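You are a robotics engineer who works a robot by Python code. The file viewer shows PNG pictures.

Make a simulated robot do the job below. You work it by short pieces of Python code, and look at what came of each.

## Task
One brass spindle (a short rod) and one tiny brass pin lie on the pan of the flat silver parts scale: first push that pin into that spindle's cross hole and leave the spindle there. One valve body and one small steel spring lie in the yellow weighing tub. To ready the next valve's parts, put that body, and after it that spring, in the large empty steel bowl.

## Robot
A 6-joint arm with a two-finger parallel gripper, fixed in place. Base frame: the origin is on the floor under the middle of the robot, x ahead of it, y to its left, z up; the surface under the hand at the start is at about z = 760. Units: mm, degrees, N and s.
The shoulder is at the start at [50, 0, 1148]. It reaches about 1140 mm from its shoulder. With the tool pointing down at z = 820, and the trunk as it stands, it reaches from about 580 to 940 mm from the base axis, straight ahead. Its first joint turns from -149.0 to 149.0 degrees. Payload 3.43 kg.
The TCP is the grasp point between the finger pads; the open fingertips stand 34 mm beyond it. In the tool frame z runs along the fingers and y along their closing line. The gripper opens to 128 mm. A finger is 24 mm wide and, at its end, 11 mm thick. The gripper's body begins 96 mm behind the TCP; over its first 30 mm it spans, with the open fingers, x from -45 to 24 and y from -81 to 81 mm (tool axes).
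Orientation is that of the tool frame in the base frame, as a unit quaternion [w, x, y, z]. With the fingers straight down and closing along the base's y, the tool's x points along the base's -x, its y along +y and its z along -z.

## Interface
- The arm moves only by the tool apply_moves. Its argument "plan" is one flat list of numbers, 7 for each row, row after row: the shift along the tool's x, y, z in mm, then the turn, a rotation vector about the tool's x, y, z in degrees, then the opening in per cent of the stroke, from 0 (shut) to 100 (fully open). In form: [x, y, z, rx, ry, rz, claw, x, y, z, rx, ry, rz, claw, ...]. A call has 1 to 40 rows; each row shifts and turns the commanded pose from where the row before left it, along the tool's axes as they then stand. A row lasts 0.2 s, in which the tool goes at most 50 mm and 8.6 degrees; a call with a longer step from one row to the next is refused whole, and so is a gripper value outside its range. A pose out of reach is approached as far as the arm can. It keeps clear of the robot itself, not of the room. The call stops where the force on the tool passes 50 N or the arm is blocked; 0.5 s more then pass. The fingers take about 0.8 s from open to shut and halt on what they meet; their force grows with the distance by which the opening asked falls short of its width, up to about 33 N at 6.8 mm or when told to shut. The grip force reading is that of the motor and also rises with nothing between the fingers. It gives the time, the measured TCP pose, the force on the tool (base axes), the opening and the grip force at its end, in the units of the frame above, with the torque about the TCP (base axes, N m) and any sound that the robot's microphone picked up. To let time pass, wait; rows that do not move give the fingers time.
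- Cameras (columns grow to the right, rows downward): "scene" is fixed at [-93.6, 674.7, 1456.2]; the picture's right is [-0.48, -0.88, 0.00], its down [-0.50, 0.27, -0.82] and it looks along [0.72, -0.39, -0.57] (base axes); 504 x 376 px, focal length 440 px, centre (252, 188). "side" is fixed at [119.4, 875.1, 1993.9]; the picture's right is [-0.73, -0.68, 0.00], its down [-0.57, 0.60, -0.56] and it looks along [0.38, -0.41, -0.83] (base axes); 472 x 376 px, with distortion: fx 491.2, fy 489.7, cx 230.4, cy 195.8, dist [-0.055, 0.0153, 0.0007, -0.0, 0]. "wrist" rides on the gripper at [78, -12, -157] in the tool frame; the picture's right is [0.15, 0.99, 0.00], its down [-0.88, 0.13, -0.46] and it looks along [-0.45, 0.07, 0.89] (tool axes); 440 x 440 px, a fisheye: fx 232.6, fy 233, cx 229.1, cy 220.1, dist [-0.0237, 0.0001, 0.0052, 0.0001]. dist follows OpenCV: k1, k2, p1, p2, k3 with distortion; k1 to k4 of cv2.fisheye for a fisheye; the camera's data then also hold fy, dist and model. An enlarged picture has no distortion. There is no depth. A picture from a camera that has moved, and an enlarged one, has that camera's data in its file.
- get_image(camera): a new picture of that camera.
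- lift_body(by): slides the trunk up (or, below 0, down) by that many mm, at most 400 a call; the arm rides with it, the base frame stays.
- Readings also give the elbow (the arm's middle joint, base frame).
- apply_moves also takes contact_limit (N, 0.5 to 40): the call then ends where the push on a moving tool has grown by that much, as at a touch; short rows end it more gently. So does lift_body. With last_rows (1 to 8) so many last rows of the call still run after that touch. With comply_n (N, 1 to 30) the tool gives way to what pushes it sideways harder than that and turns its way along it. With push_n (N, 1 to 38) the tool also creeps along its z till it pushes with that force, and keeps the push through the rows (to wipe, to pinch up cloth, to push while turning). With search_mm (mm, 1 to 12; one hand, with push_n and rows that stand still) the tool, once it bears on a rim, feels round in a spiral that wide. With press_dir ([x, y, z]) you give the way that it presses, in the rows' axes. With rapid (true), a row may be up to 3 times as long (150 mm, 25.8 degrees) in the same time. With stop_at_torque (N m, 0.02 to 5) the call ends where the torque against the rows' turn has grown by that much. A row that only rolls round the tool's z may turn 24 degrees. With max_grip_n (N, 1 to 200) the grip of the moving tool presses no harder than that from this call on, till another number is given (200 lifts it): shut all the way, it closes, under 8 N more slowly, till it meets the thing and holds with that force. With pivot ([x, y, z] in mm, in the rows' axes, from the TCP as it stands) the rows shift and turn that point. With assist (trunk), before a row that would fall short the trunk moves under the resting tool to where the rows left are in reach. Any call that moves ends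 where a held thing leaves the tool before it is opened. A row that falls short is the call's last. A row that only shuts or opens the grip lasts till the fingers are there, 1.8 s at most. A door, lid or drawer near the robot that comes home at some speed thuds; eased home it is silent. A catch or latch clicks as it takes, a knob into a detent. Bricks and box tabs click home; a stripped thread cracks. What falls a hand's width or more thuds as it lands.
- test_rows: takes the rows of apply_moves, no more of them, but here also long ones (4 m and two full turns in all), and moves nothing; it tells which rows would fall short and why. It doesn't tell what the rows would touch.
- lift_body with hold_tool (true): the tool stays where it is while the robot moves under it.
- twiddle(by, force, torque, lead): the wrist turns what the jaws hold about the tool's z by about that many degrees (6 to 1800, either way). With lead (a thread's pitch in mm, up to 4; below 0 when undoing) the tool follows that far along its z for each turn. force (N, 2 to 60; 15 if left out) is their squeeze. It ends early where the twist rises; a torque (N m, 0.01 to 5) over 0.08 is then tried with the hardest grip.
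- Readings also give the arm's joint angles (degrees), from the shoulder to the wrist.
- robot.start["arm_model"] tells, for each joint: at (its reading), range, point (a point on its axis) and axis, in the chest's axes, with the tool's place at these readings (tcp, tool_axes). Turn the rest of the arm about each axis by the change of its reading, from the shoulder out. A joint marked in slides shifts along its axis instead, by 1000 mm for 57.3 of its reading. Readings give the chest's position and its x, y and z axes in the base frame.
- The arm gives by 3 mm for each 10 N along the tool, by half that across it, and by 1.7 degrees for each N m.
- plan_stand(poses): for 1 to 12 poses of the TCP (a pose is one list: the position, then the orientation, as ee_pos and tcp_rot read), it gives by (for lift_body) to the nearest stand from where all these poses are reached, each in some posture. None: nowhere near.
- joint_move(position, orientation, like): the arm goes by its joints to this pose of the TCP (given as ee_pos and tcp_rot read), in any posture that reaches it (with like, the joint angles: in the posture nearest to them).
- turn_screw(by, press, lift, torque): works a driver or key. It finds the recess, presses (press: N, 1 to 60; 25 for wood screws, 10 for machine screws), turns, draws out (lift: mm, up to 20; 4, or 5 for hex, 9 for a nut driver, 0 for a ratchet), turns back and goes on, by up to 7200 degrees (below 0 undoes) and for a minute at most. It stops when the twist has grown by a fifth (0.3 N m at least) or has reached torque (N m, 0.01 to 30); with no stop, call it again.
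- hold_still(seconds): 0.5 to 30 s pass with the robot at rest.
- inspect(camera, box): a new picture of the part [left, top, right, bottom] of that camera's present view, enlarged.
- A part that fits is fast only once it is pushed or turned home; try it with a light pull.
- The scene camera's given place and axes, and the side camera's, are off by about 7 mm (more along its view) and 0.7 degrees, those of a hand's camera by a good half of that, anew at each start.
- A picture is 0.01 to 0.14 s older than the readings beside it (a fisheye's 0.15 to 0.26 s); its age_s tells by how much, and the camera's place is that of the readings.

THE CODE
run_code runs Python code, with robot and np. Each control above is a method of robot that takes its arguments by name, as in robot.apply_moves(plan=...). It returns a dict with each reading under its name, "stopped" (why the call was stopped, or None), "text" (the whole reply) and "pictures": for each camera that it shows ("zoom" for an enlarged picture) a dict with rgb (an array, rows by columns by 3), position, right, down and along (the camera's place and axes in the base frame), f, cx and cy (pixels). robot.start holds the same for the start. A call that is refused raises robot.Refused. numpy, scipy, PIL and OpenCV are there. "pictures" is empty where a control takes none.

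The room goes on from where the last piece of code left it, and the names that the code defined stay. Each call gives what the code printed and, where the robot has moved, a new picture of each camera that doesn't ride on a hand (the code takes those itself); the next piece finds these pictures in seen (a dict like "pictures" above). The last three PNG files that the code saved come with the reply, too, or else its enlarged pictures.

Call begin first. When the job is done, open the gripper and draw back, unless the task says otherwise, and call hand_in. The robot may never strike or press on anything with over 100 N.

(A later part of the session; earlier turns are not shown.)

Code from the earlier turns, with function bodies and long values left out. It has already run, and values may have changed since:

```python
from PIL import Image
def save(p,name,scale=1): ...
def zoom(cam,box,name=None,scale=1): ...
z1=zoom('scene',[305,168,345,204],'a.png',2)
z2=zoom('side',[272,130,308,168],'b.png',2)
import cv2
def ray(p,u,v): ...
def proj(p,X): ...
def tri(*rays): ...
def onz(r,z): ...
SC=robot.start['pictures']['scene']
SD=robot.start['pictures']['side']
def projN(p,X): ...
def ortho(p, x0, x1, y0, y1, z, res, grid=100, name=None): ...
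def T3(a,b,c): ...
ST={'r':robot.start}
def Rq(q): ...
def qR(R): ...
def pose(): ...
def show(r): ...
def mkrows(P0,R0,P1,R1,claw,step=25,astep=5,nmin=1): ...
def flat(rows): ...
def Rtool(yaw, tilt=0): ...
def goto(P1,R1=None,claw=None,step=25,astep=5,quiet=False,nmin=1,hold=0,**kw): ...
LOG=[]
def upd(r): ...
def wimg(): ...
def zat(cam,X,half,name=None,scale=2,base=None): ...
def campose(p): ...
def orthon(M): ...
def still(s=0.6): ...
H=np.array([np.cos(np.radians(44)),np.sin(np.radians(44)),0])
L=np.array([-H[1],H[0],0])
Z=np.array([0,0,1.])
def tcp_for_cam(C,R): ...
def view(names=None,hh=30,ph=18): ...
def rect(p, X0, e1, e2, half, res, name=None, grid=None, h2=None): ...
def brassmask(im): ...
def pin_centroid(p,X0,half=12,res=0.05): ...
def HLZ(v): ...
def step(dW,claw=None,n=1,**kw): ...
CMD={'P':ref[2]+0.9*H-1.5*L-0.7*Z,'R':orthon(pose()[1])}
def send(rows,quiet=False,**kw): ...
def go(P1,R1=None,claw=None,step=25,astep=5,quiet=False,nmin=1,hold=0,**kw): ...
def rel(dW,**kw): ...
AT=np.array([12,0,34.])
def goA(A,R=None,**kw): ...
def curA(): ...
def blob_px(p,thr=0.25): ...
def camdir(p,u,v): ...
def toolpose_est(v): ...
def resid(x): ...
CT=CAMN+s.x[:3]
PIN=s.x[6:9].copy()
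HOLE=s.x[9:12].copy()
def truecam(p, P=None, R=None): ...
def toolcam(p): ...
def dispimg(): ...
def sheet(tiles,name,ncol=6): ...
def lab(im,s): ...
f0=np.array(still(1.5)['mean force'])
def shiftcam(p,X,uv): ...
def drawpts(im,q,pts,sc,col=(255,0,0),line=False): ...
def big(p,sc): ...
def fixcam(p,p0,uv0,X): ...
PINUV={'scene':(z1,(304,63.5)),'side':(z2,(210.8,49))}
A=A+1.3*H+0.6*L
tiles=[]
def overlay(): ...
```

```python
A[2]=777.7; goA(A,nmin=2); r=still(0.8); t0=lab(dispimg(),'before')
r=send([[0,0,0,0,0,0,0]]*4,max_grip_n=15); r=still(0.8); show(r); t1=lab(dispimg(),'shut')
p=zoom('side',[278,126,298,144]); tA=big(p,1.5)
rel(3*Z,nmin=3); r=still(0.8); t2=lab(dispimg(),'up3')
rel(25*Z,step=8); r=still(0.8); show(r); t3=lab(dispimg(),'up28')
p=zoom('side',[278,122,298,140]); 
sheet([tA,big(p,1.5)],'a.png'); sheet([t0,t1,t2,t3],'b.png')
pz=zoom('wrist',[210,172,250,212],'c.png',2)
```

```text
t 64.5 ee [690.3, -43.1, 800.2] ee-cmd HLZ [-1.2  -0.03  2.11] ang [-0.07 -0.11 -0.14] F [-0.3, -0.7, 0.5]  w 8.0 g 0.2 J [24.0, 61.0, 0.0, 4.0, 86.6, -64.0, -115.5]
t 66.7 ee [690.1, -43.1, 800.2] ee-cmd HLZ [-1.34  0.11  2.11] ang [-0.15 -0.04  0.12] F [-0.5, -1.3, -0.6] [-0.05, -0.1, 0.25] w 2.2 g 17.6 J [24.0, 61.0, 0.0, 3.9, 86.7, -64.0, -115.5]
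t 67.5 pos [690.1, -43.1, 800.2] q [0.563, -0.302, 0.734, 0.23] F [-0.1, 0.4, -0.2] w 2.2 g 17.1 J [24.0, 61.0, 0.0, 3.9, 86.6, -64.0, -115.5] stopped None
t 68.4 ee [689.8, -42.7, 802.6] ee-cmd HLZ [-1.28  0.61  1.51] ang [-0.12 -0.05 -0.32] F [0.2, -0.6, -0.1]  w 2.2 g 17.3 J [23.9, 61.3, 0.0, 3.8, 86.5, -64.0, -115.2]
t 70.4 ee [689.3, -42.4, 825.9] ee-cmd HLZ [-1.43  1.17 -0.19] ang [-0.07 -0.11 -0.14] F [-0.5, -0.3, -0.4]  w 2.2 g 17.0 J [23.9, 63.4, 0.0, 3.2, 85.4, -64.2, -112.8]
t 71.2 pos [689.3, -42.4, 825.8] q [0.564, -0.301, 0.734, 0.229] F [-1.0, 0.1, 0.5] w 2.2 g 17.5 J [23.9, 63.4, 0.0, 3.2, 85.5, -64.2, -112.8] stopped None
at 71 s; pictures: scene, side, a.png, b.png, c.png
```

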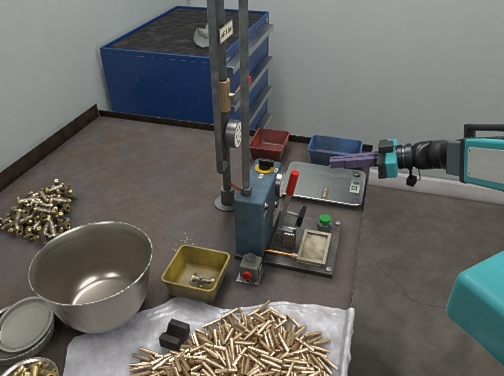

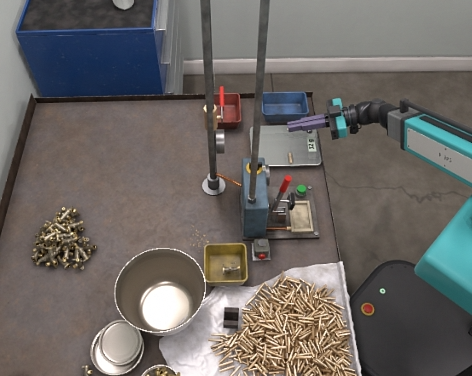

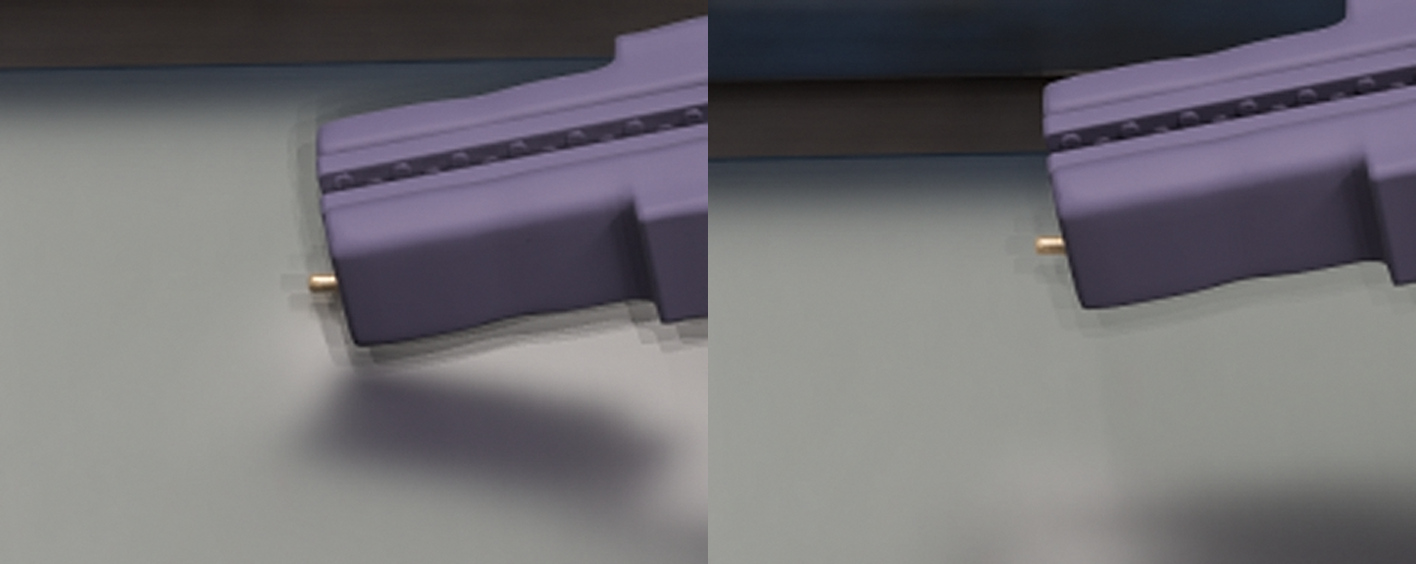

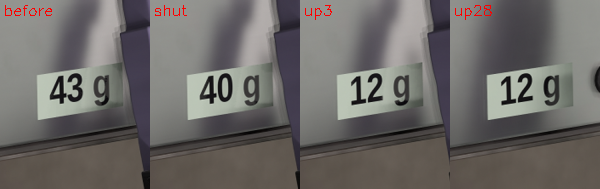

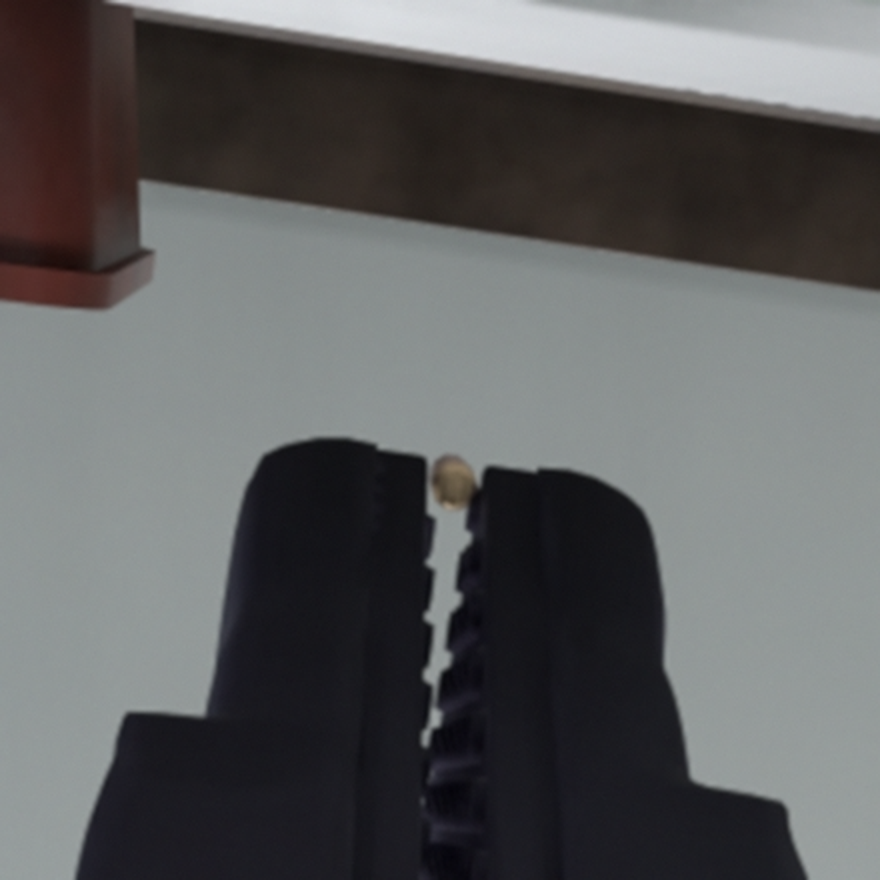

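```python
pinref=pz
RI=Rtool(44.5,-15)
A=curA(); A[2]=835
rows=mkrows(CMD['P'],CMD['R'],A-CMD['R']@AT,CMD['R'],0,10)
P=A-CMD['R']@AT; R=CMD['R']
A2=np.array([680,10,835.])
for k in range(1,23):
    Rn=Rtool(44.5,75-90*k/22); Pn=A+(A2-A)*k/22-Rn@AT
    rows+=mkrows(P,R,Pn,Rn,0); P,R=Pn,Rn
print(len(rows),robot.test_rows(plan=flat(rows))['text'])
r=send(rows); still()
pz=zoom('wrist',[210,172,250,212],'c.png',2)
zoom('scene',[240,50,440,230],'b.png',2);
```

```text
25 every row is in reach
t 76.5 ee [695.4, 24.3, 866.0] ee-cmd HLZ [ 0.62 -0.59  1.26] ang [-0.05 -0.14 -0.3 ] F [-1.2, 0.7, -0.3]  w 2.2 g 17.2 J [-5.7, 86.4, 0.0, 10.0, -9.5, -98.0, -38.9]
at 77 s; pictures: scene, side, c.png, b.png
```

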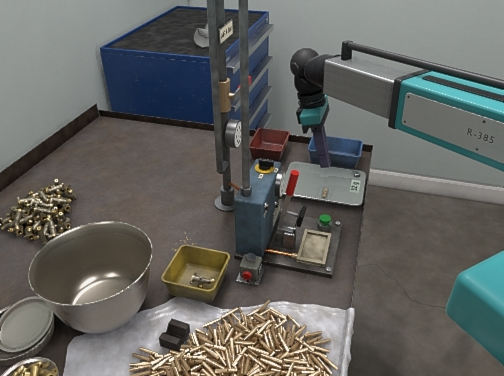

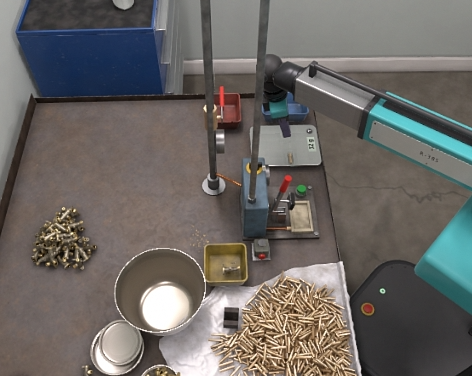

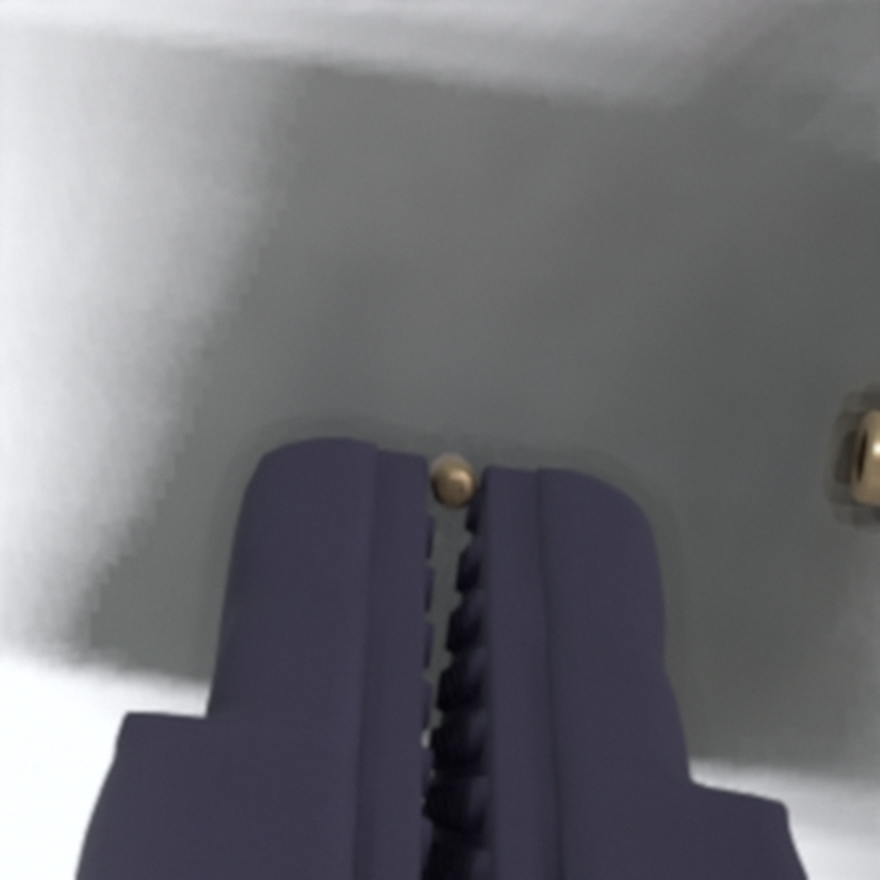

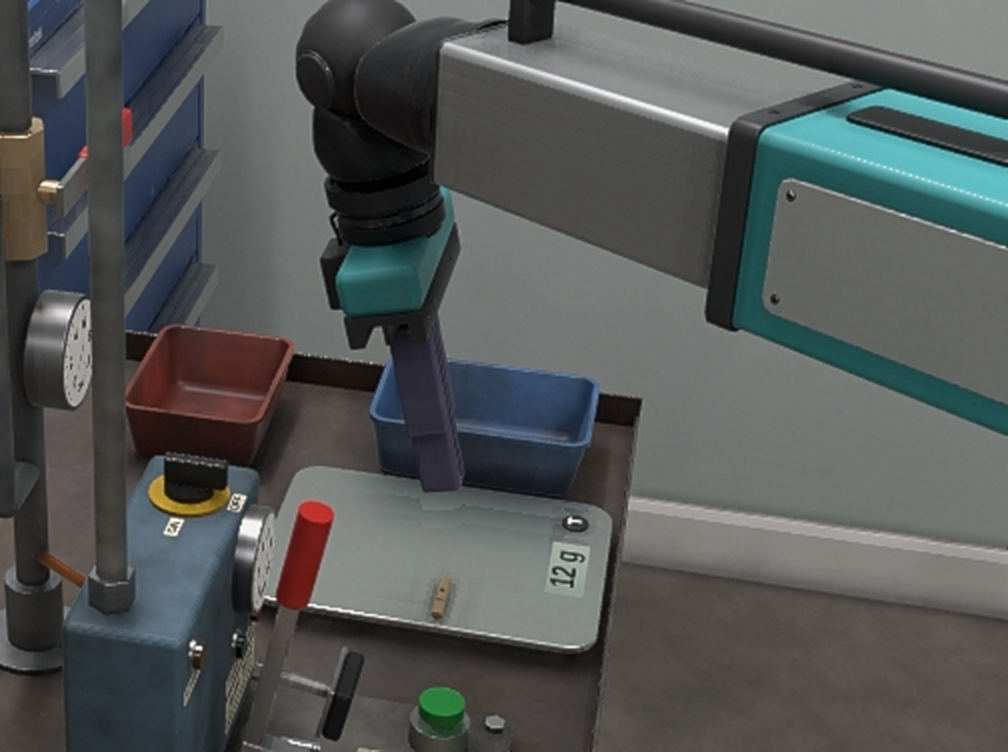

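```python
goA(A2,Rtool(5,-15)); still()
dT=np.array([-np.sin(np.radians(15)),0,np.cos(np.radians(15))]); uT=np.array([-np.cos(np.radians(15)),0,-np.sin(np.radians(15))])
TIP=AT+1.4*uT+5.6*dT
def curT(): return CMD['P']+CMD['R']@TIP
def fixed_zoom(cam,X,half,sc=2):
    base={'scene':SC,'side':SD}[cam]
    # centre on where the corrected camera sees X
    p0,uv0=PINUV[cam]; dd=(np.array(uv0)-proj(p0,PIN))/p0['f']*base['f']
    u,v=proj(base,X)+dd; Hh,W=base['rgb'].shape[:2]; hx=half*W/Hh
    p=zoom(cam,[u-hx,v-half,u+hx,v+half]); return fixcam(p,p0,uv0,PIN)
for cam,name in (('scene','a.png'),('side','b.png')):
    q=fixed_zoom(cam,curT(),7); im=big(q,2); P,R=CMD['P'],CMD['R']
    drawpts(im,q,[P+R@TIP,P+R@(TIP-9.8*dT)],2)
    for y in (1.5,12):
        drawpts(im,q,[P+R@np.array(t) for t in ([-12,y,20],[-12,y,34],[12,y,34],[12,y,20])],2,(0,255,0),True)
    Image.fromarray(im).save(name)
```

```text
t 79.2 ee [701.9, 11.1, 865.6] ee-cmd HLZ [ 0.67 -1.59  0.86] ang [-0.2   0.05 -0.35] F [0.5, -0.8, 0.4]  w 2.2 g 17.1 J [-1.4, 86.5, 0.0, 11.3, -1.1, -101.5, -3.5]
at 80 s; pictures: scene, side, a.png, b.png
```

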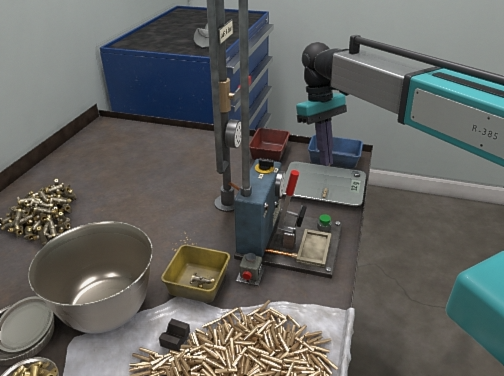

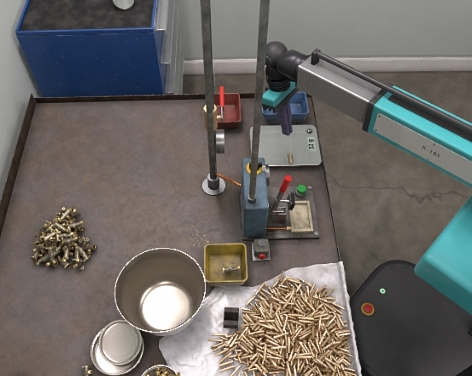

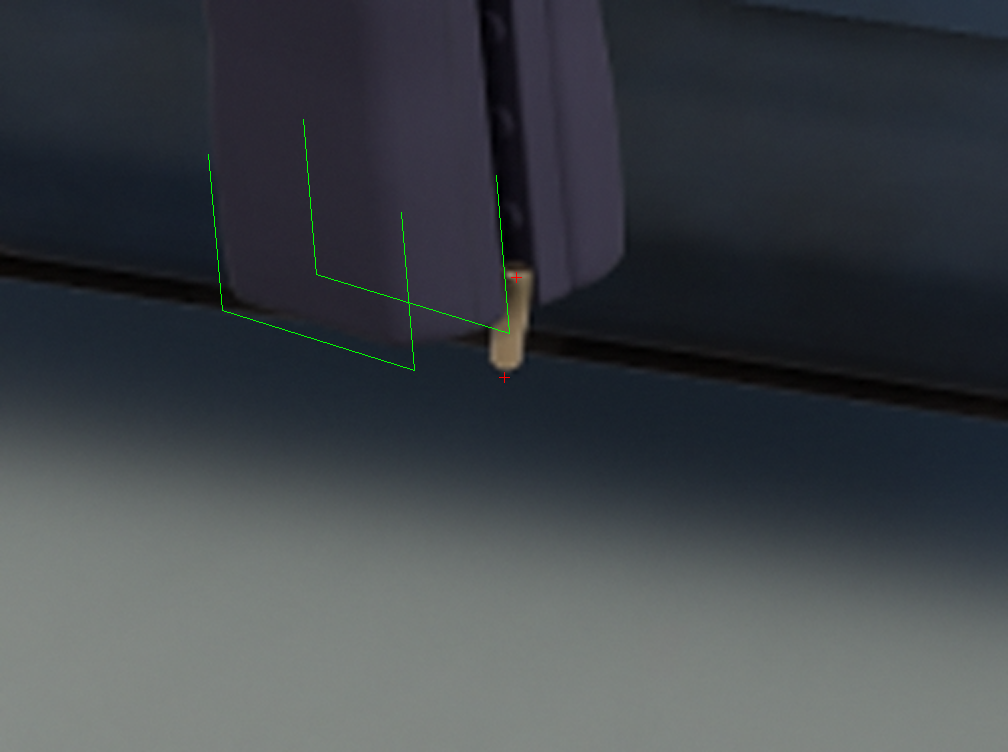

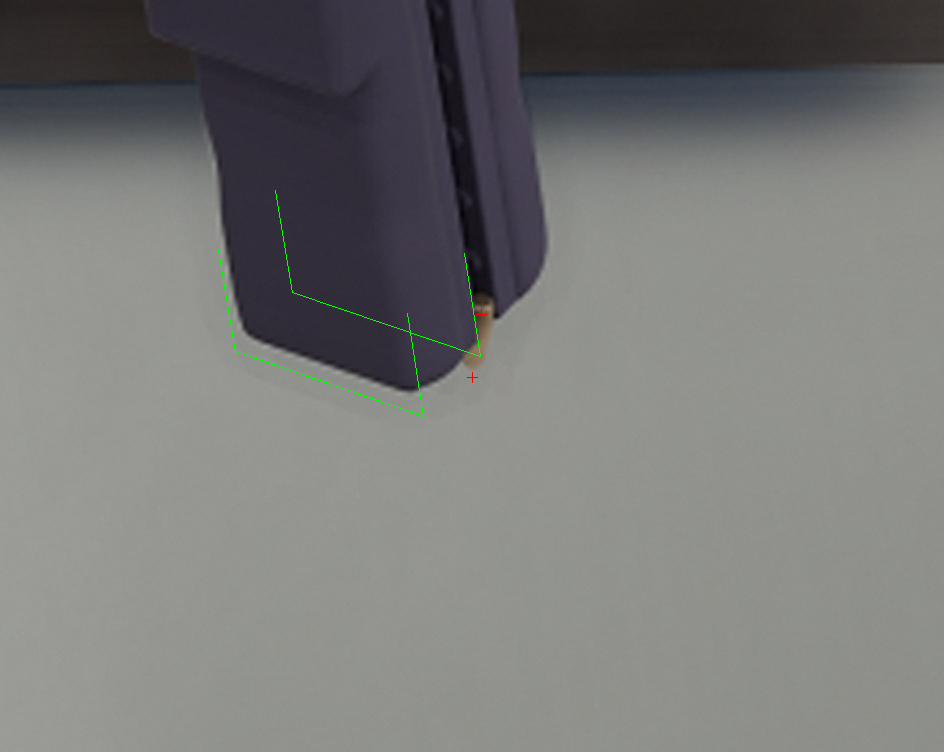

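```python
def goT(T,R=None,**kw):
    R=CMD['R'] if R is None else R
    return go(np.array(T,float)-R@TIP,R,**kw)
RI=Rtool(47,-15)
goT(HOLE+12*H+35*Z,RI,step=15)
goT(HOLE+9*H+8*Z,RI,step=6,contact_limit=3); still()
BOX=[196,158,268,230]
pr=zoom('wrist',BOX,'c.png',2); qr=truecam(pr,CMD['P'],CMD['R'])
rect(qr,HOLE,-L,H,27,0.05,'a.png',grid=5,h2=12)
zoom('scene',[260,120,380,215],'b.png',2);
```

```text
t 81.9 ee [666.6, 65.9, 856.0] ee-cmd HLZ [-1.28 -0.66 -0.05] ang [-0.43 -0.15  0.03] F [0.1, 0.2, -0.2]  w 2.2 g 17.6 J [-9.9, 85.5, 0.0, 8.7, -9.5, -97.4, -37.3]
t 83.4 ee [665.5, 63.6, 828.9] ee-cmd HLZ [-0.67 -1.55 -0.15] ang [-0.29 -0.23 -0.13] F [-0.2, -0.1, 0.7]  w 2.2 g 17.8 J [-9.6, 83.1, 0.0, 8.7, -9.4, -95.0, -37.0]
at 84 s; pictures: scene, side, c.png, a.png, b.png
```

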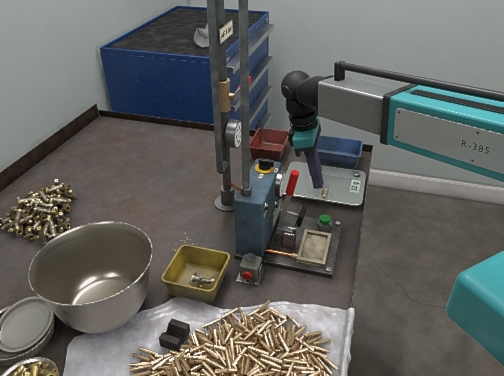

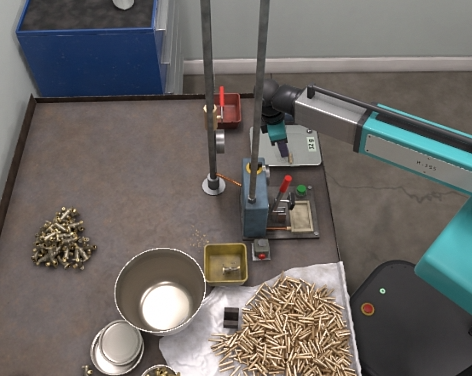

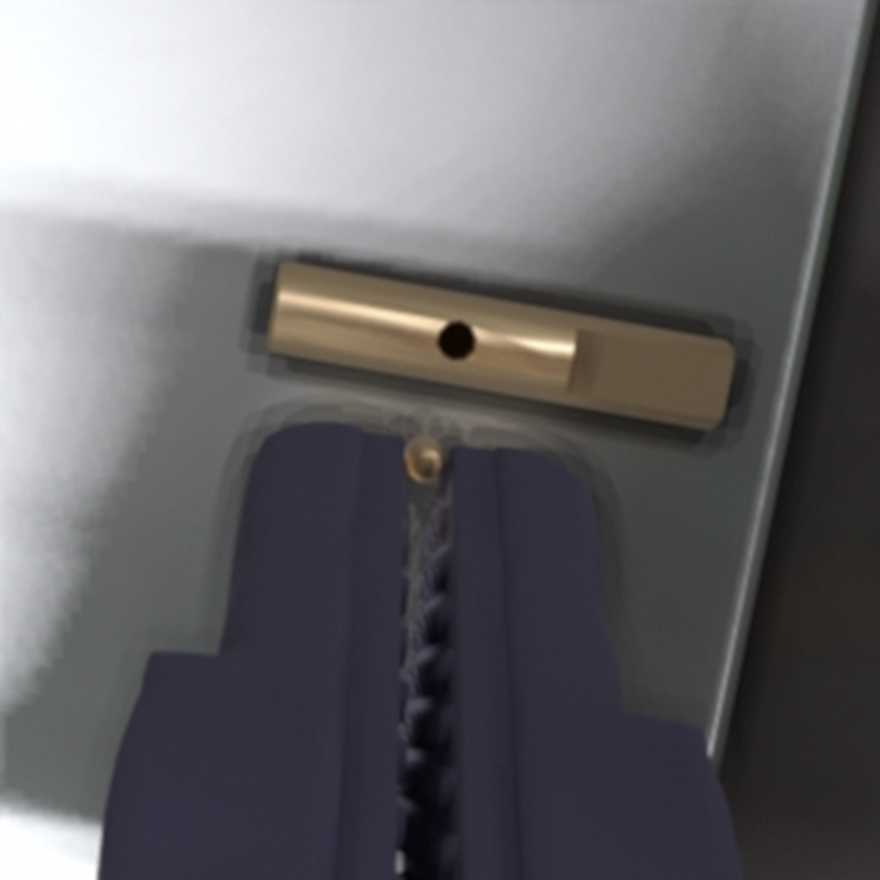

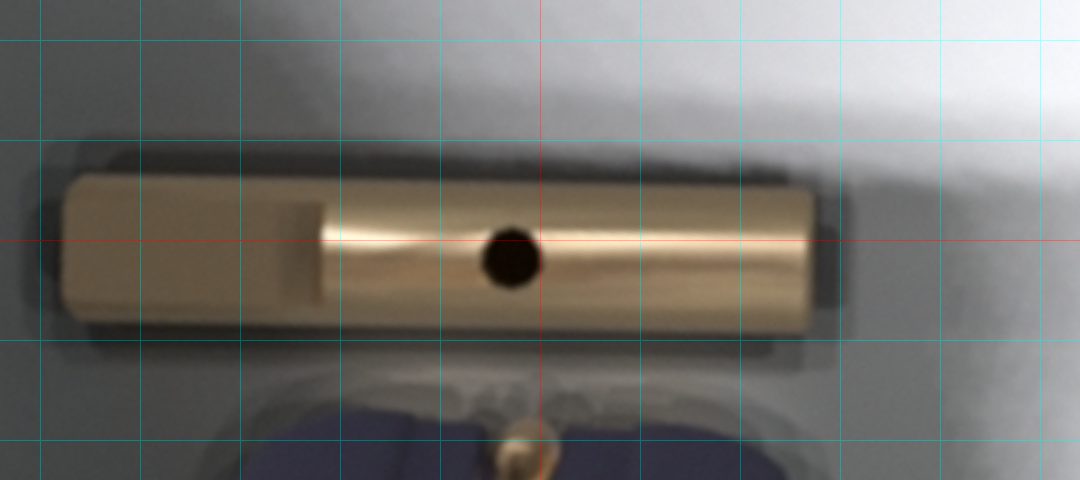

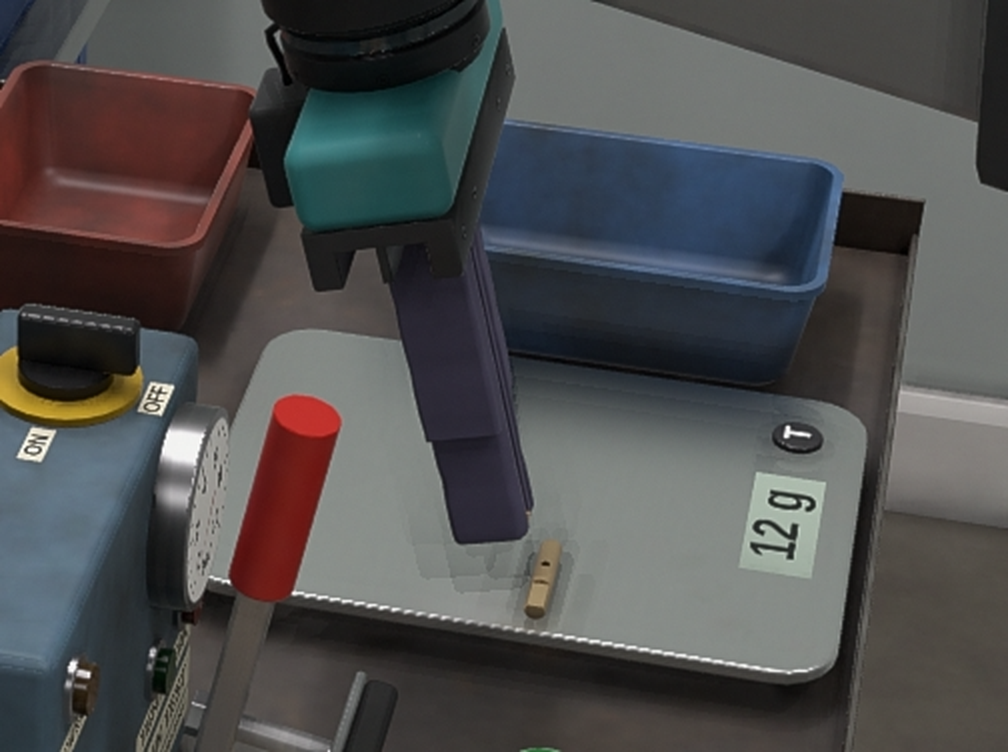

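```python
# frame fixed to the tool: eh (toward corner B), el, up
EU=-dT; EH=uT; EL=np.array([0,1.,0])
ims=[]
for p in (pinref,pz):
    q=toolcam(p); im=rect(q,TIP,EL,EH,4,0.0125,grid=1); ims.append(im)
Image.fromarray(np.hstack(ims)).save('a.png')
print('camera rel. tip (eh,el,up)',[(CT-TIP)@e for e in (EH,EL,EU)])
```

```text
camera rel. tip (eh,el,up) [np.float64(-19.92099158563288), np.float64(-12.259002268203576), np.float64(214.81061068737236)]
at 84 s; pictures: a.png
```

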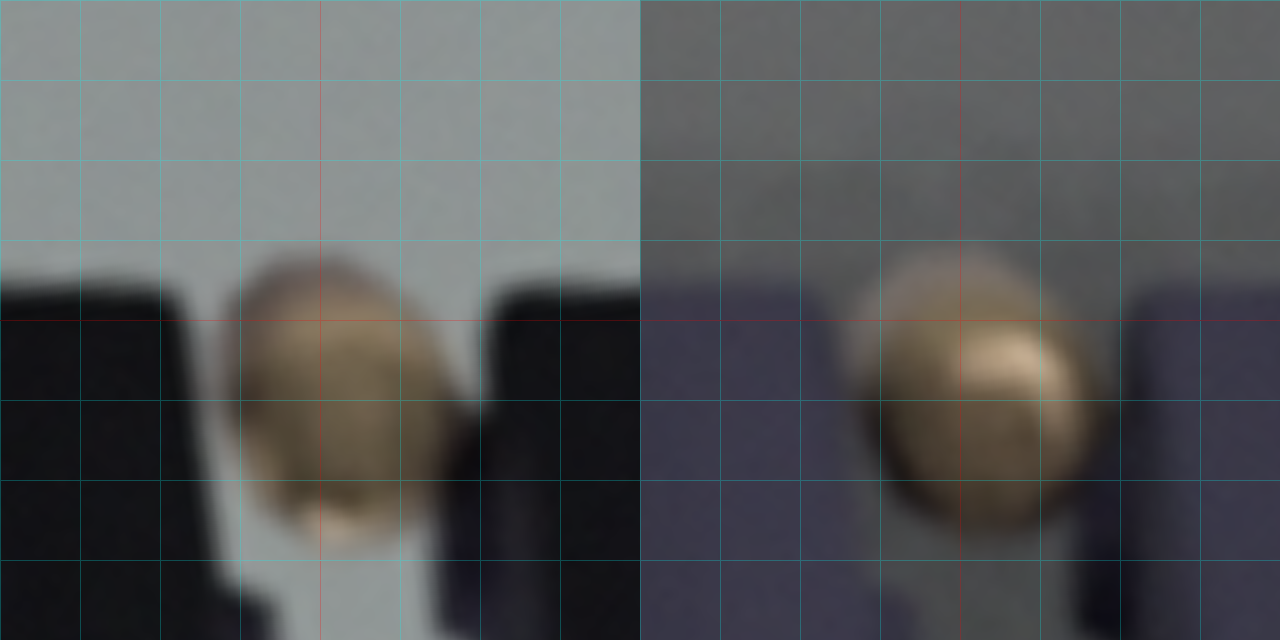

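```python
TIP=TIP-0.1*EL+0.36*EH
HZ=785.8
def cross(prof,xs,rising=True):
    lo=np.percentile(prof[:8] if rising else prof[-8:],50); hi=np.percentile(prof[-8:] if rising else prof[:8],50)
    t=(lo+hi)/2; idx=np.where((prof[:-1]-t)*(prof[1:]-t)<=0)[0]
    i=idx[np.argmin(abs(idx-len(prof)/2))]
    return xs[i]+(t-prof[i])/(prof[i+1]-prof[i])*(xs[i+1]-xs[i])
def meas(p,gap,name=None):
    res=0.05; hw=28; hh=16; q=toolcam(p)
    im=rect(q,TIP-EU*(gap+3.75),EL,EH,hw,res,h2=hh)
    ls=np.arange(-hw,hw,res)+res/2; hs=np.arange(-hh,hh,res)+res/2
    f=im.astype(float); c=cv2.GaussianBlur(f[...,0]-f[...,2],(0,0),1.5)
    m=(c>14).astype(np.uint8); n,labl,st,cen=cv2.connectedComponentsWithStats(m); i=1+np.argmax(st[1:,4]); m=labl==i
    x0,x1=st[i,0],st[i,0]+st[i,2]
    pts=[]
    for x in range(x0+40,x1-60,20):
        y=np.where(m[:,x])[0].min(); pts.append((ls[x],cross(c[y-14:y+14,x-8:x+8].mean(1),hs[y-14:y+14])))
    pts=np.array(pts); k=np.polyfit(pts[:,0],pts[:,1],1)
    def row(x): return int((np.polyval(k,ls[x])+2.3+hh)/res)
    y=row(x0); xa=np.where(m[y])[0].min(); e0=cross(c[y-14:y+14,xa-14:xa+14].mean(0),ls[xa-14:xa+14])
    y=row(x1-1); xb=np.where(m[y])[0].max(); e1=cross(c[y-14:y+14,xb-14:xb+14].mean(0),ls[xb-14:xb+14],False)
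    out=dict(k=k,e0=e0,e1=e1,length=e1-e0,sd=np.std(pts[:,1]-np.polyval(k,pts[:,0])))
    if 'CAL' in globals():
        l=e0+CAL[0]*(e1-e0)/CAL[2]-k[0]*1.45; out['hole']=np.array([np.polyval(k,l)+CAL[1],l])
    if name:
        im2=rect(q,TIP-EU*gap,EL,EH,hw,res,h2=hh)
        px=lambda h,l:(int(round((l+hw)/res)),int(round((h+hh)/res)))
        cv2.circle(im2,px(0,0),int(1.3/res),(0,255,0),1)
        if 'hole' in out: cv2.circle(im2,px(*out['hole']),int(1.52/res),(255,0,0),1)
        Image.fromarray(im2).save(name)
    return out
def holepos(p,gap,guess):
    res=0.025; X0=TIP-EU*(gap+0.15)+guess[0]*EH+guess[1]*EL
    im=rect(toolcam(p),X0,EL,EH,2.6,res).astype(float).mean(-1); t=im.min()+0.4*(np.median(im)-im.min())
    n,labl,st,cen=cv2.connectedComponentsWithStats((im<t).astype(np.uint8)); i=1+np.argmax(st[1:,4]); c=(cen[i]+.5)*res-2.6
    return np.array([guess[0]+c[1],guess[1]+c[0]]),2*np.sqrt(st[i,4]/np.pi)*res
gap=curT()[2]-HZ; o=meas(pr,gap); hp_,dia=holepos(pr,gap,(-8.5,1.5)); print(gap,o,hp_,dia)
CAL=(hp_[1]-o['e0']+o['k'][0]*1.45,hp_[0]-np.polyval(o['k'],hp_[1]),o['length']); print(CAL)
def EW(): return CMD['R']@EH,CMD['R']@EL
eh,el=EW()
T=curT()+(hp_[0]+4)*eh+hp_[1]*el; T[2]=HZ+3
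goT(T,step=2); still()
p=zoom('wrist',BOX); gap=curT()[2]-HZ; o=meas(p,gap,'a.png'); print(gap,o,holepos(p,gap,o['hole']))
```

```text
7.914484412009756 {'k': array([  0.03, -12.07]), 'e0': np.float64(-13.081872138435632), 'e1': np.float64(25.064018298391243), 'length': np.float64(38.145890436826875), 'sd': np.float64(0.017947513381631343)} [-8.3   1.93] 2.769130758589691
(np.float64(15.06130331700473), np.float64(3.699226799634337), np.float64(38.145890436826875))
t 85.1 ee [660.6, 61.7, 825.2] ee-cmd HLZ [-1.12 -1.22  1.06] ang [-0.29 -0.23 -0.13] F [-0.7, -0.1, -0.9]  w 2.2 g 17.7 J [-9.5, 82.7, 0.0, 8.5, -9.4, -94.5, -37.0]
3.0000000000001137 {'k': array([ 0.03, -7.56]), 'e0': np.float64(-15.483861883991958), 'e1': np.float64(22.678443417627225), 'length': np.float64(38.162305301619185), 'sd': np.float64(0.015237026429776866), 'hole': array([-3.87, -0.46])} (array([-3.89, -0.45]), np.float64(2.7416943597400163))
at 86 s; pictures: scene, side, a.png
```

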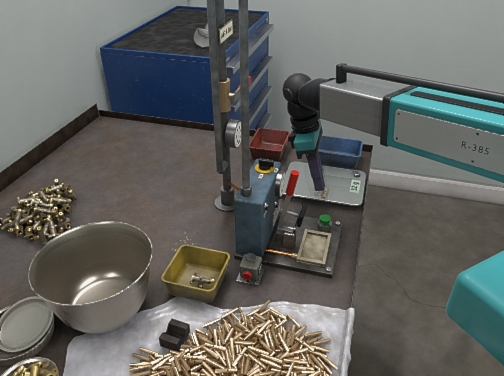

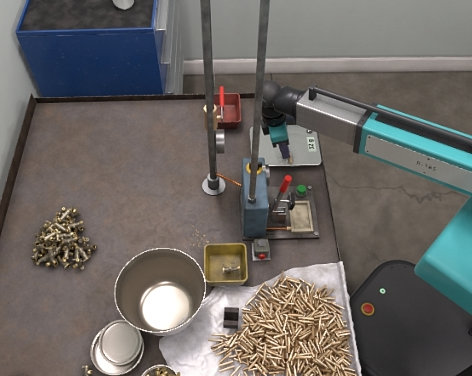

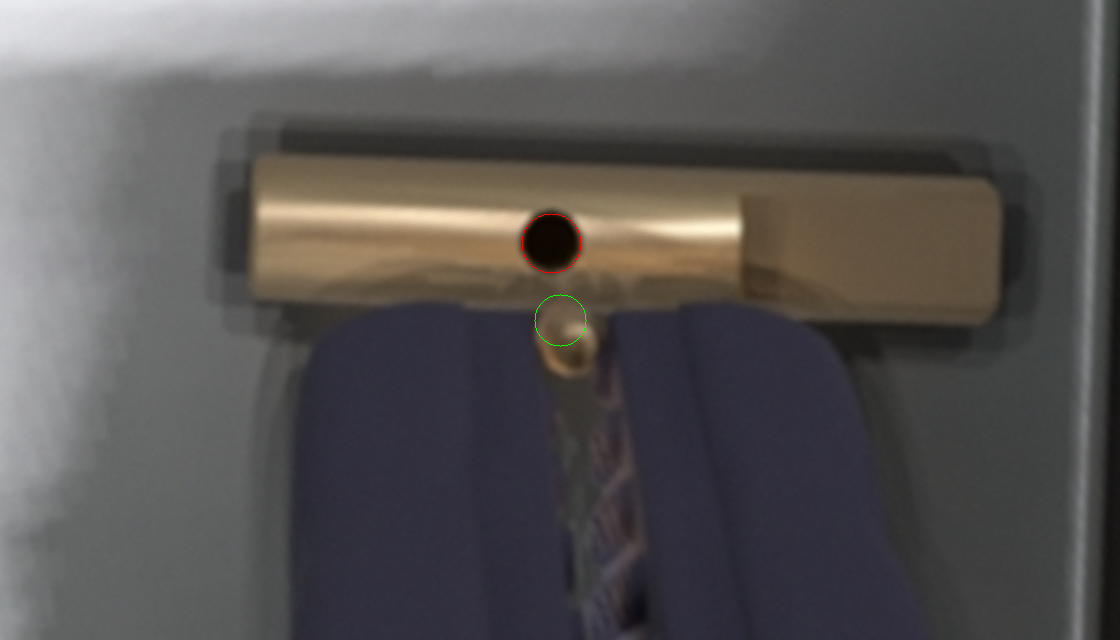

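```python
def lift(by,**kw):
    r=upd(robot.lift_body(by=float(by),**kw))
    if r['stopped']: print('lift stopped',r['stopped'])
    CMD['P']=CMD['P']+by*Z
    return r
def look(name=None,quiet=False):
    r=still(); p=zoom('wrist',BOX); gap=curT()[2]-HZ; o=meas(p,gap,name)
    dz=(38.15/o['length']-1)*(214.8+gap+3.75)
    if not quiet: print('gap %.2f (by size %+.2f)'%(gap,dz),'hole',o['hole'],'slope %.3f sd %.3f'%(o['k'][0],o['sd']),'F',r['mean force'],'chest z',r['chest position'][2],'ee-cmd',HLZ(np.array(r['ee_pos'])-CMD['P']),'J',r['joint angles'])
    o['gap']=gap; o['p']=p
    return o
look()
for by in (6,-3,-1,-1,-0.5,-0.5):
    r=lift(by); o=look()
print(LOG[-2])
```

```text
gap 3.00 (by size -0.18) hole [-3.89 -0.45] slope 0.034 sd 0.016 F [-0.3, -0.03, 0.04] chest z 1148.6 ee-cmd [-0.9  -1.29  1.06] J [-9.5, 82.7, 0.0, 8.5, -9.4, -94.6, -37.0]
gap 9.00 (by size -0.41) hole [-3.95 -0.39] slope 0.034 sd 0.016 F [0.1, -0.02, -0.34] chest z 1152.4 ee-cmd [-0.98 -0.79  0.76] J [-9.5, 82.7, 0.0, 8.5, -9.4, -94.6, -37.0]
gap 6.00 (by size -0.07) hole [-3.87 -0.57] slope 0.034 sd 0.014 F [0.11, -0.22, -0.04] chest z 1152.4 ee-cmd [-2.27  0.03 -0.04] J [-9.6, 82.4, 0.0, 8.5, -9.4, -94.3, -37.0]
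gap 5.00 (by size -0.21) hole [-3.9  -0.62] slope 0.034 sd 0.014 F [0.11, -0.11, -0.1] chest z 1148.8 ee-cmd [-0.64 -0.15  0.46] J [-9.6, 82.7, 0.0, 8.5, -9.4, -94.6, -37.0]
gap 4.00 (by size -0.25) hole [-3.84 -0.69] slope 0.034 sd 0.013 F [-0.26, 0.04, 0.33] chest z 1148.8 ee-cmd [-0.92 -0.3  -0.24] J [-9.6, 82.6, 0.0, 8.5, -9.4, -94.5, -37.0]
gap 3.50 (by size +0.33) hole [-3.88 -0.7 ] slope 0.034 sd 0.012 F [0.12, -0.21, 0.4] chest z 1148.8 ee-cmd [-0.92 -0.3   0.26] J [-9.6, 82.6, 0.0, 8.5, -9.4, -94.5, -37.0]
gap 3.00 (by size -0.28) hole [-3.82 -0.74] slope 0.034 sd 0.011 F [-0.02, -0.03, -0.01] chest z 1148.8 ee-cmd [-0.48 -1.28 -0.04] J [-9.6, 82.5, 0.0, 8.5, -9.4, -94.4, -37.0]
time: 92.7
ee_pos: [661.1, 62.1, 824.1]
tcp_rot: [-0.12, -0.394, 0.91, -0.056]
wrist_force: [0.2, 0.5, 0.2]
moment: [-0.03, -0.03, -0.01]
width: 2.2
grasp_force: 17.6
joint angles: [-9.6, 82.5, 0.0, 8.5, -9.4, -94.4, -37.0]
elbow: [602.2, 95.5, 1074.5]
trunk travel left (down, up): [-623.0, 87.0]
chest position: [-0.1, 1.4, 1148.8]
chest axes: [[1.0, 0.0, 0.0001], [0.0, 1.0, 0.0], [-0.0001, 0.0, 1.0]]
at 93 s; pictures: scene, side, 243_zoom.png, 246_zoom.png, 249_zoom.png
```

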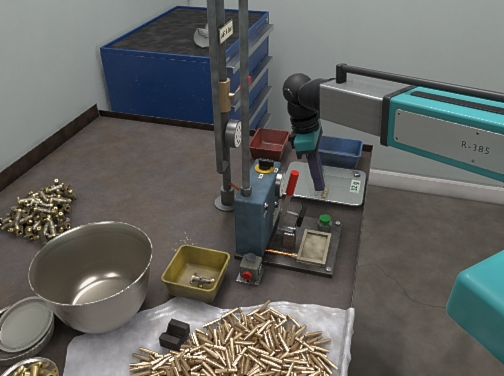

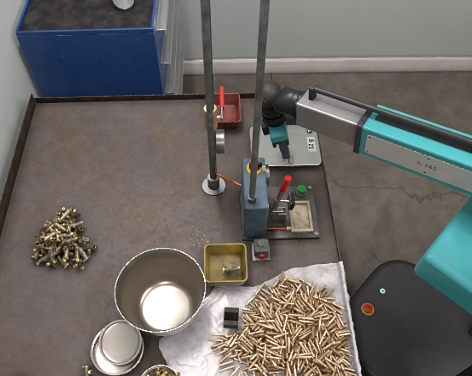

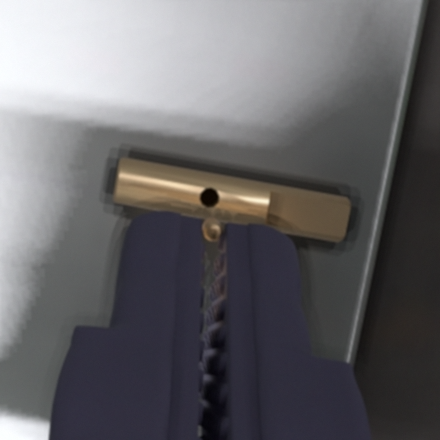

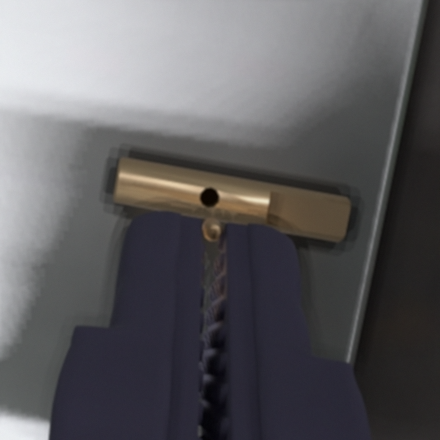

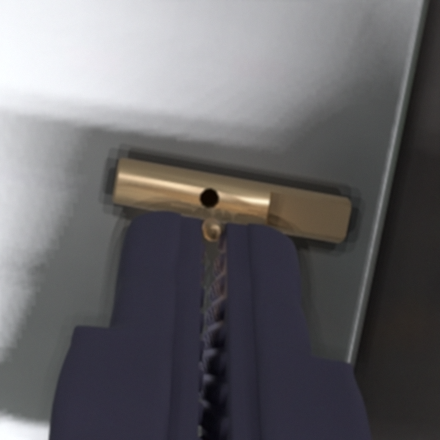

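```python
eh,el=EW()
for it in range(8):
    d=o['hole'][0]*eh+o['hole'][1]*el
    T=curT()+d*(1.0 if it<2 else 0.8); T[2]=HZ+3.5; goT(T,step=1.5,quiet=True,nmin=2)
    T[2]=HZ+1.8; goT(T,step=0.9,quiet=True)
    o=look('a.png')
    if np.hypot(*o['hole'])<0.1: break
Image.fromarray(dispimg()).save('b.png')
```

```text
gap 1.80 (by size +0.01) hole [-0.28 -0.01] slope 0.034 sd 0.014 F [-0.12, 0.08, -0.29] chest z 1148.8 ee-cmd [-1.42 -1.2   0.46] J [-9.3, 82.4, 0.0, 8.4, -9.5, -94.3, -37.2]
gap 1.80 (by size +0.08) hole [0.58 0.06] slope 0.035 sd 0.013 F [-0.23, -0.04, 0.24] chest z 1148.8 ee-cmd [-0.78 -1.66  0.46] J [-9.3, 82.4, 0.0, 8.3, -9.5, -94.3, -37.3]
gap 1.80 (by size -0.22) hole [-0.49  0.34] slope 0.034 sd 0.018 F [0.14, -0.29, -0.08] chest z 1148.8 ee-cmd [-1.16 -2.51  0.76] J [-9.3, 82.4, 0.0, 8.4, -9.5, -94.3, -37.2]
gap 1.80 (by size +0.15) hole [-0.48  0.19] slope 0.034 sd 0.014 F [0.1, -0.23, 0.0] chest z 1148.8 ee-cmd [-0.85 -0.99 -0.04] J [-9.3, 82.4, 0.0, 8.4, -9.5, -94.3, -37.2]
gap 1.80 (by size -0.05) hole [ 0.09 -0.38] slope 0.034 sd 0.017 F [0.37, 0.17, 0.2] chest z 1148.8 ee-cmd [-0.75 -0.7   0.76] J [-9.3, 82.4, 0.0, 8.3, -9.5, -94.3, -37.2]
gap 1.80 (by size +0.27) hole [ 0.49 -0.01] slope 0.034 sd 0.016 F [0.09, -0.35, 0.0] chest z 1148.8 ee-cmd [-0.98 -0.27  0.66] J [-9.3, 82.4, 0.0, 8.3, -9.5, -94.3, -37.3]
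gap 1.80 (by size +0.15) hole [0.3  0.83] slope 0.034 sd 0.016 F [0.43, -0.05, -0.06] chest z 1148.8 ee-cmd [-0.35 -2.24  0.86] J [-9.2, 82.4, 0.0, 8.4, -9.5, -94.3, -37.3]
gap 1.80 (by size +1.07) hole [-0.62 -0.69] slope 0.034 sd 0.014 F [0.4, -0.01, 0.0] chest z 1148.8 ee-cmd [-1.02 -0.24  1.46] J [-9.4, 82.5, 0.0, 8.3, -9.5, -94.4, -37.2]
at 109 s; pictures: scene, side, a.png, b.png
```

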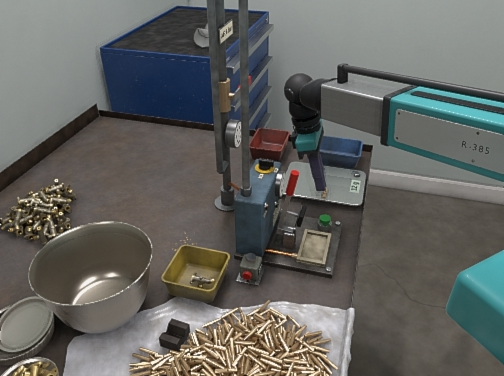

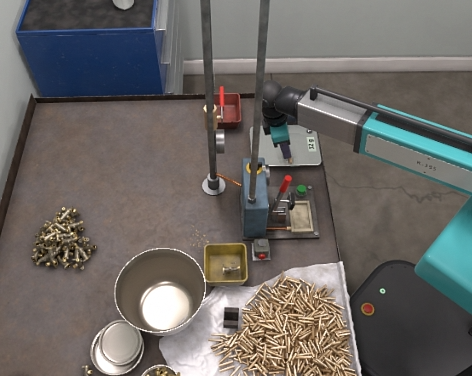

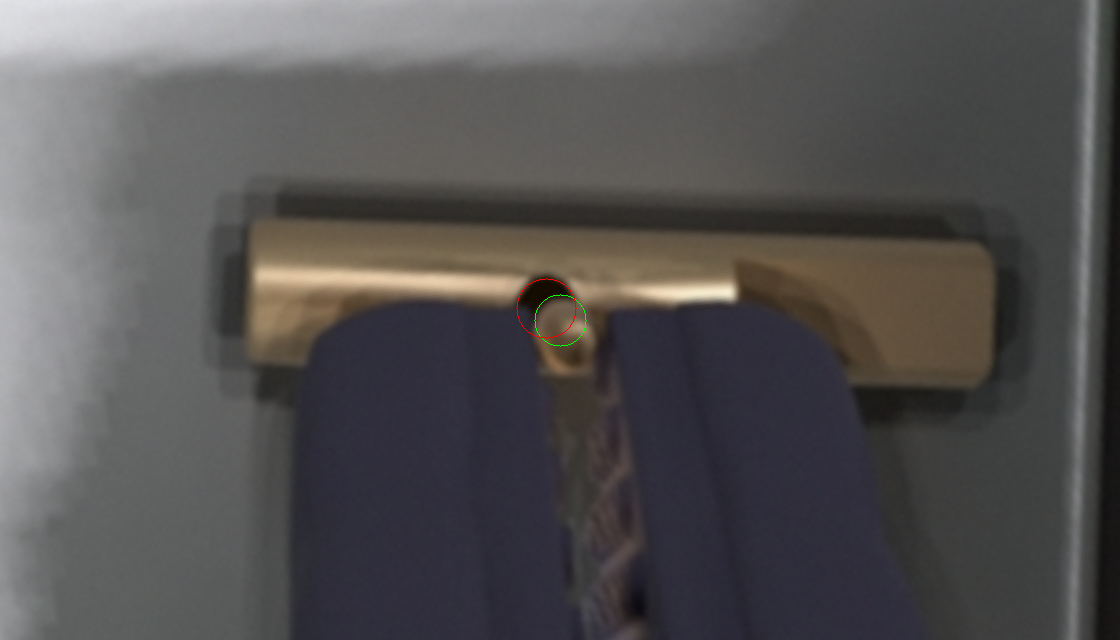

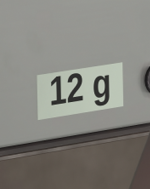

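```python
EST=[]
def hl(v): return np.array([v@eh,v@el])
EST.append(hl(curT())+o['hole']*0.35)
def shots(n,tol,gap=1.8):
    global o
    for it in range(n):
        m=np.mean(EST,0); T=curT(); T=T+(m[0]-T@eh)*eh+(m[1]-T@el)*el
        T1=T.copy(); T1[2]=HZ+gap+1.5; T[2]=HZ+gap
        R=CMD['R']; P1=T1-R@TIP; P2=T-R@TIP
        send(mkrows(CMD['P'],R,P1,R,0)+mkrows(P1,R,P2,R,0,nmin=2),quiet=True)
        o=look(quiet=True); EST.append(hl(curT())+o['hole']); print(it,o['hole'],'%.2f'%((38.15/o['length']-1)*220))
        if np.hypot(*o['hole'])<tol: return True
    return False
print(shots(25,0.15)); o=look('a.png')
```

```text
0 [-0.22 -0.16] 0.11
1 [-0.18 -0.24] 0.23
2 [-0.22 -0.34] 0.99
3 [-0.17 -0.47] 0.71
4 [-0.38  0.47] 0.35
5 [-0.2  -0.08] 0.89
6 [-0.16 -0.18] 0.48
7 [-0.19 -0.29] 1.41
8 [-0.11 -0.29] 0.28
9 [-0.15 -0.39] 1.20
10 [-0.36  0.55] 1.21
11 [-0.26  0.4 ] 0.67
12 [-0.2  0.3] 0.38
13 [-0.19  0.2 ] 0.16
14 [-0.16  0.11] -0.02
15 [-0.2 -0. ] 0.45
16 [-0.22 -0.06] 0.40
17 [-0.19 -0.17] 0.23
18 [0.68 1.05] -0.08
19 [0.16 0.14] 0.88
20 [0.26 0.02] 0.83
21 [ 0.17 -0.12] 1.52
22 [-0.27 -0.26] 1.26
23 [-0.23 -0.37] 0.96
24 [-0.24 -0.49] 0.88
False
gap 1.80 (by size +0.82) hole [-0.25 -0.47] slope 0.034 sd 0.012 F [0.35, 0.04, -0.09] chest z 1148.8 ee-cmd [-0.18 -0.41  1.36] J [-9.3, 82.5, 0.0, 8.3, -9.5, -94.4, -37.2]
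at 146 s; pictures: scene, side, a.png
```

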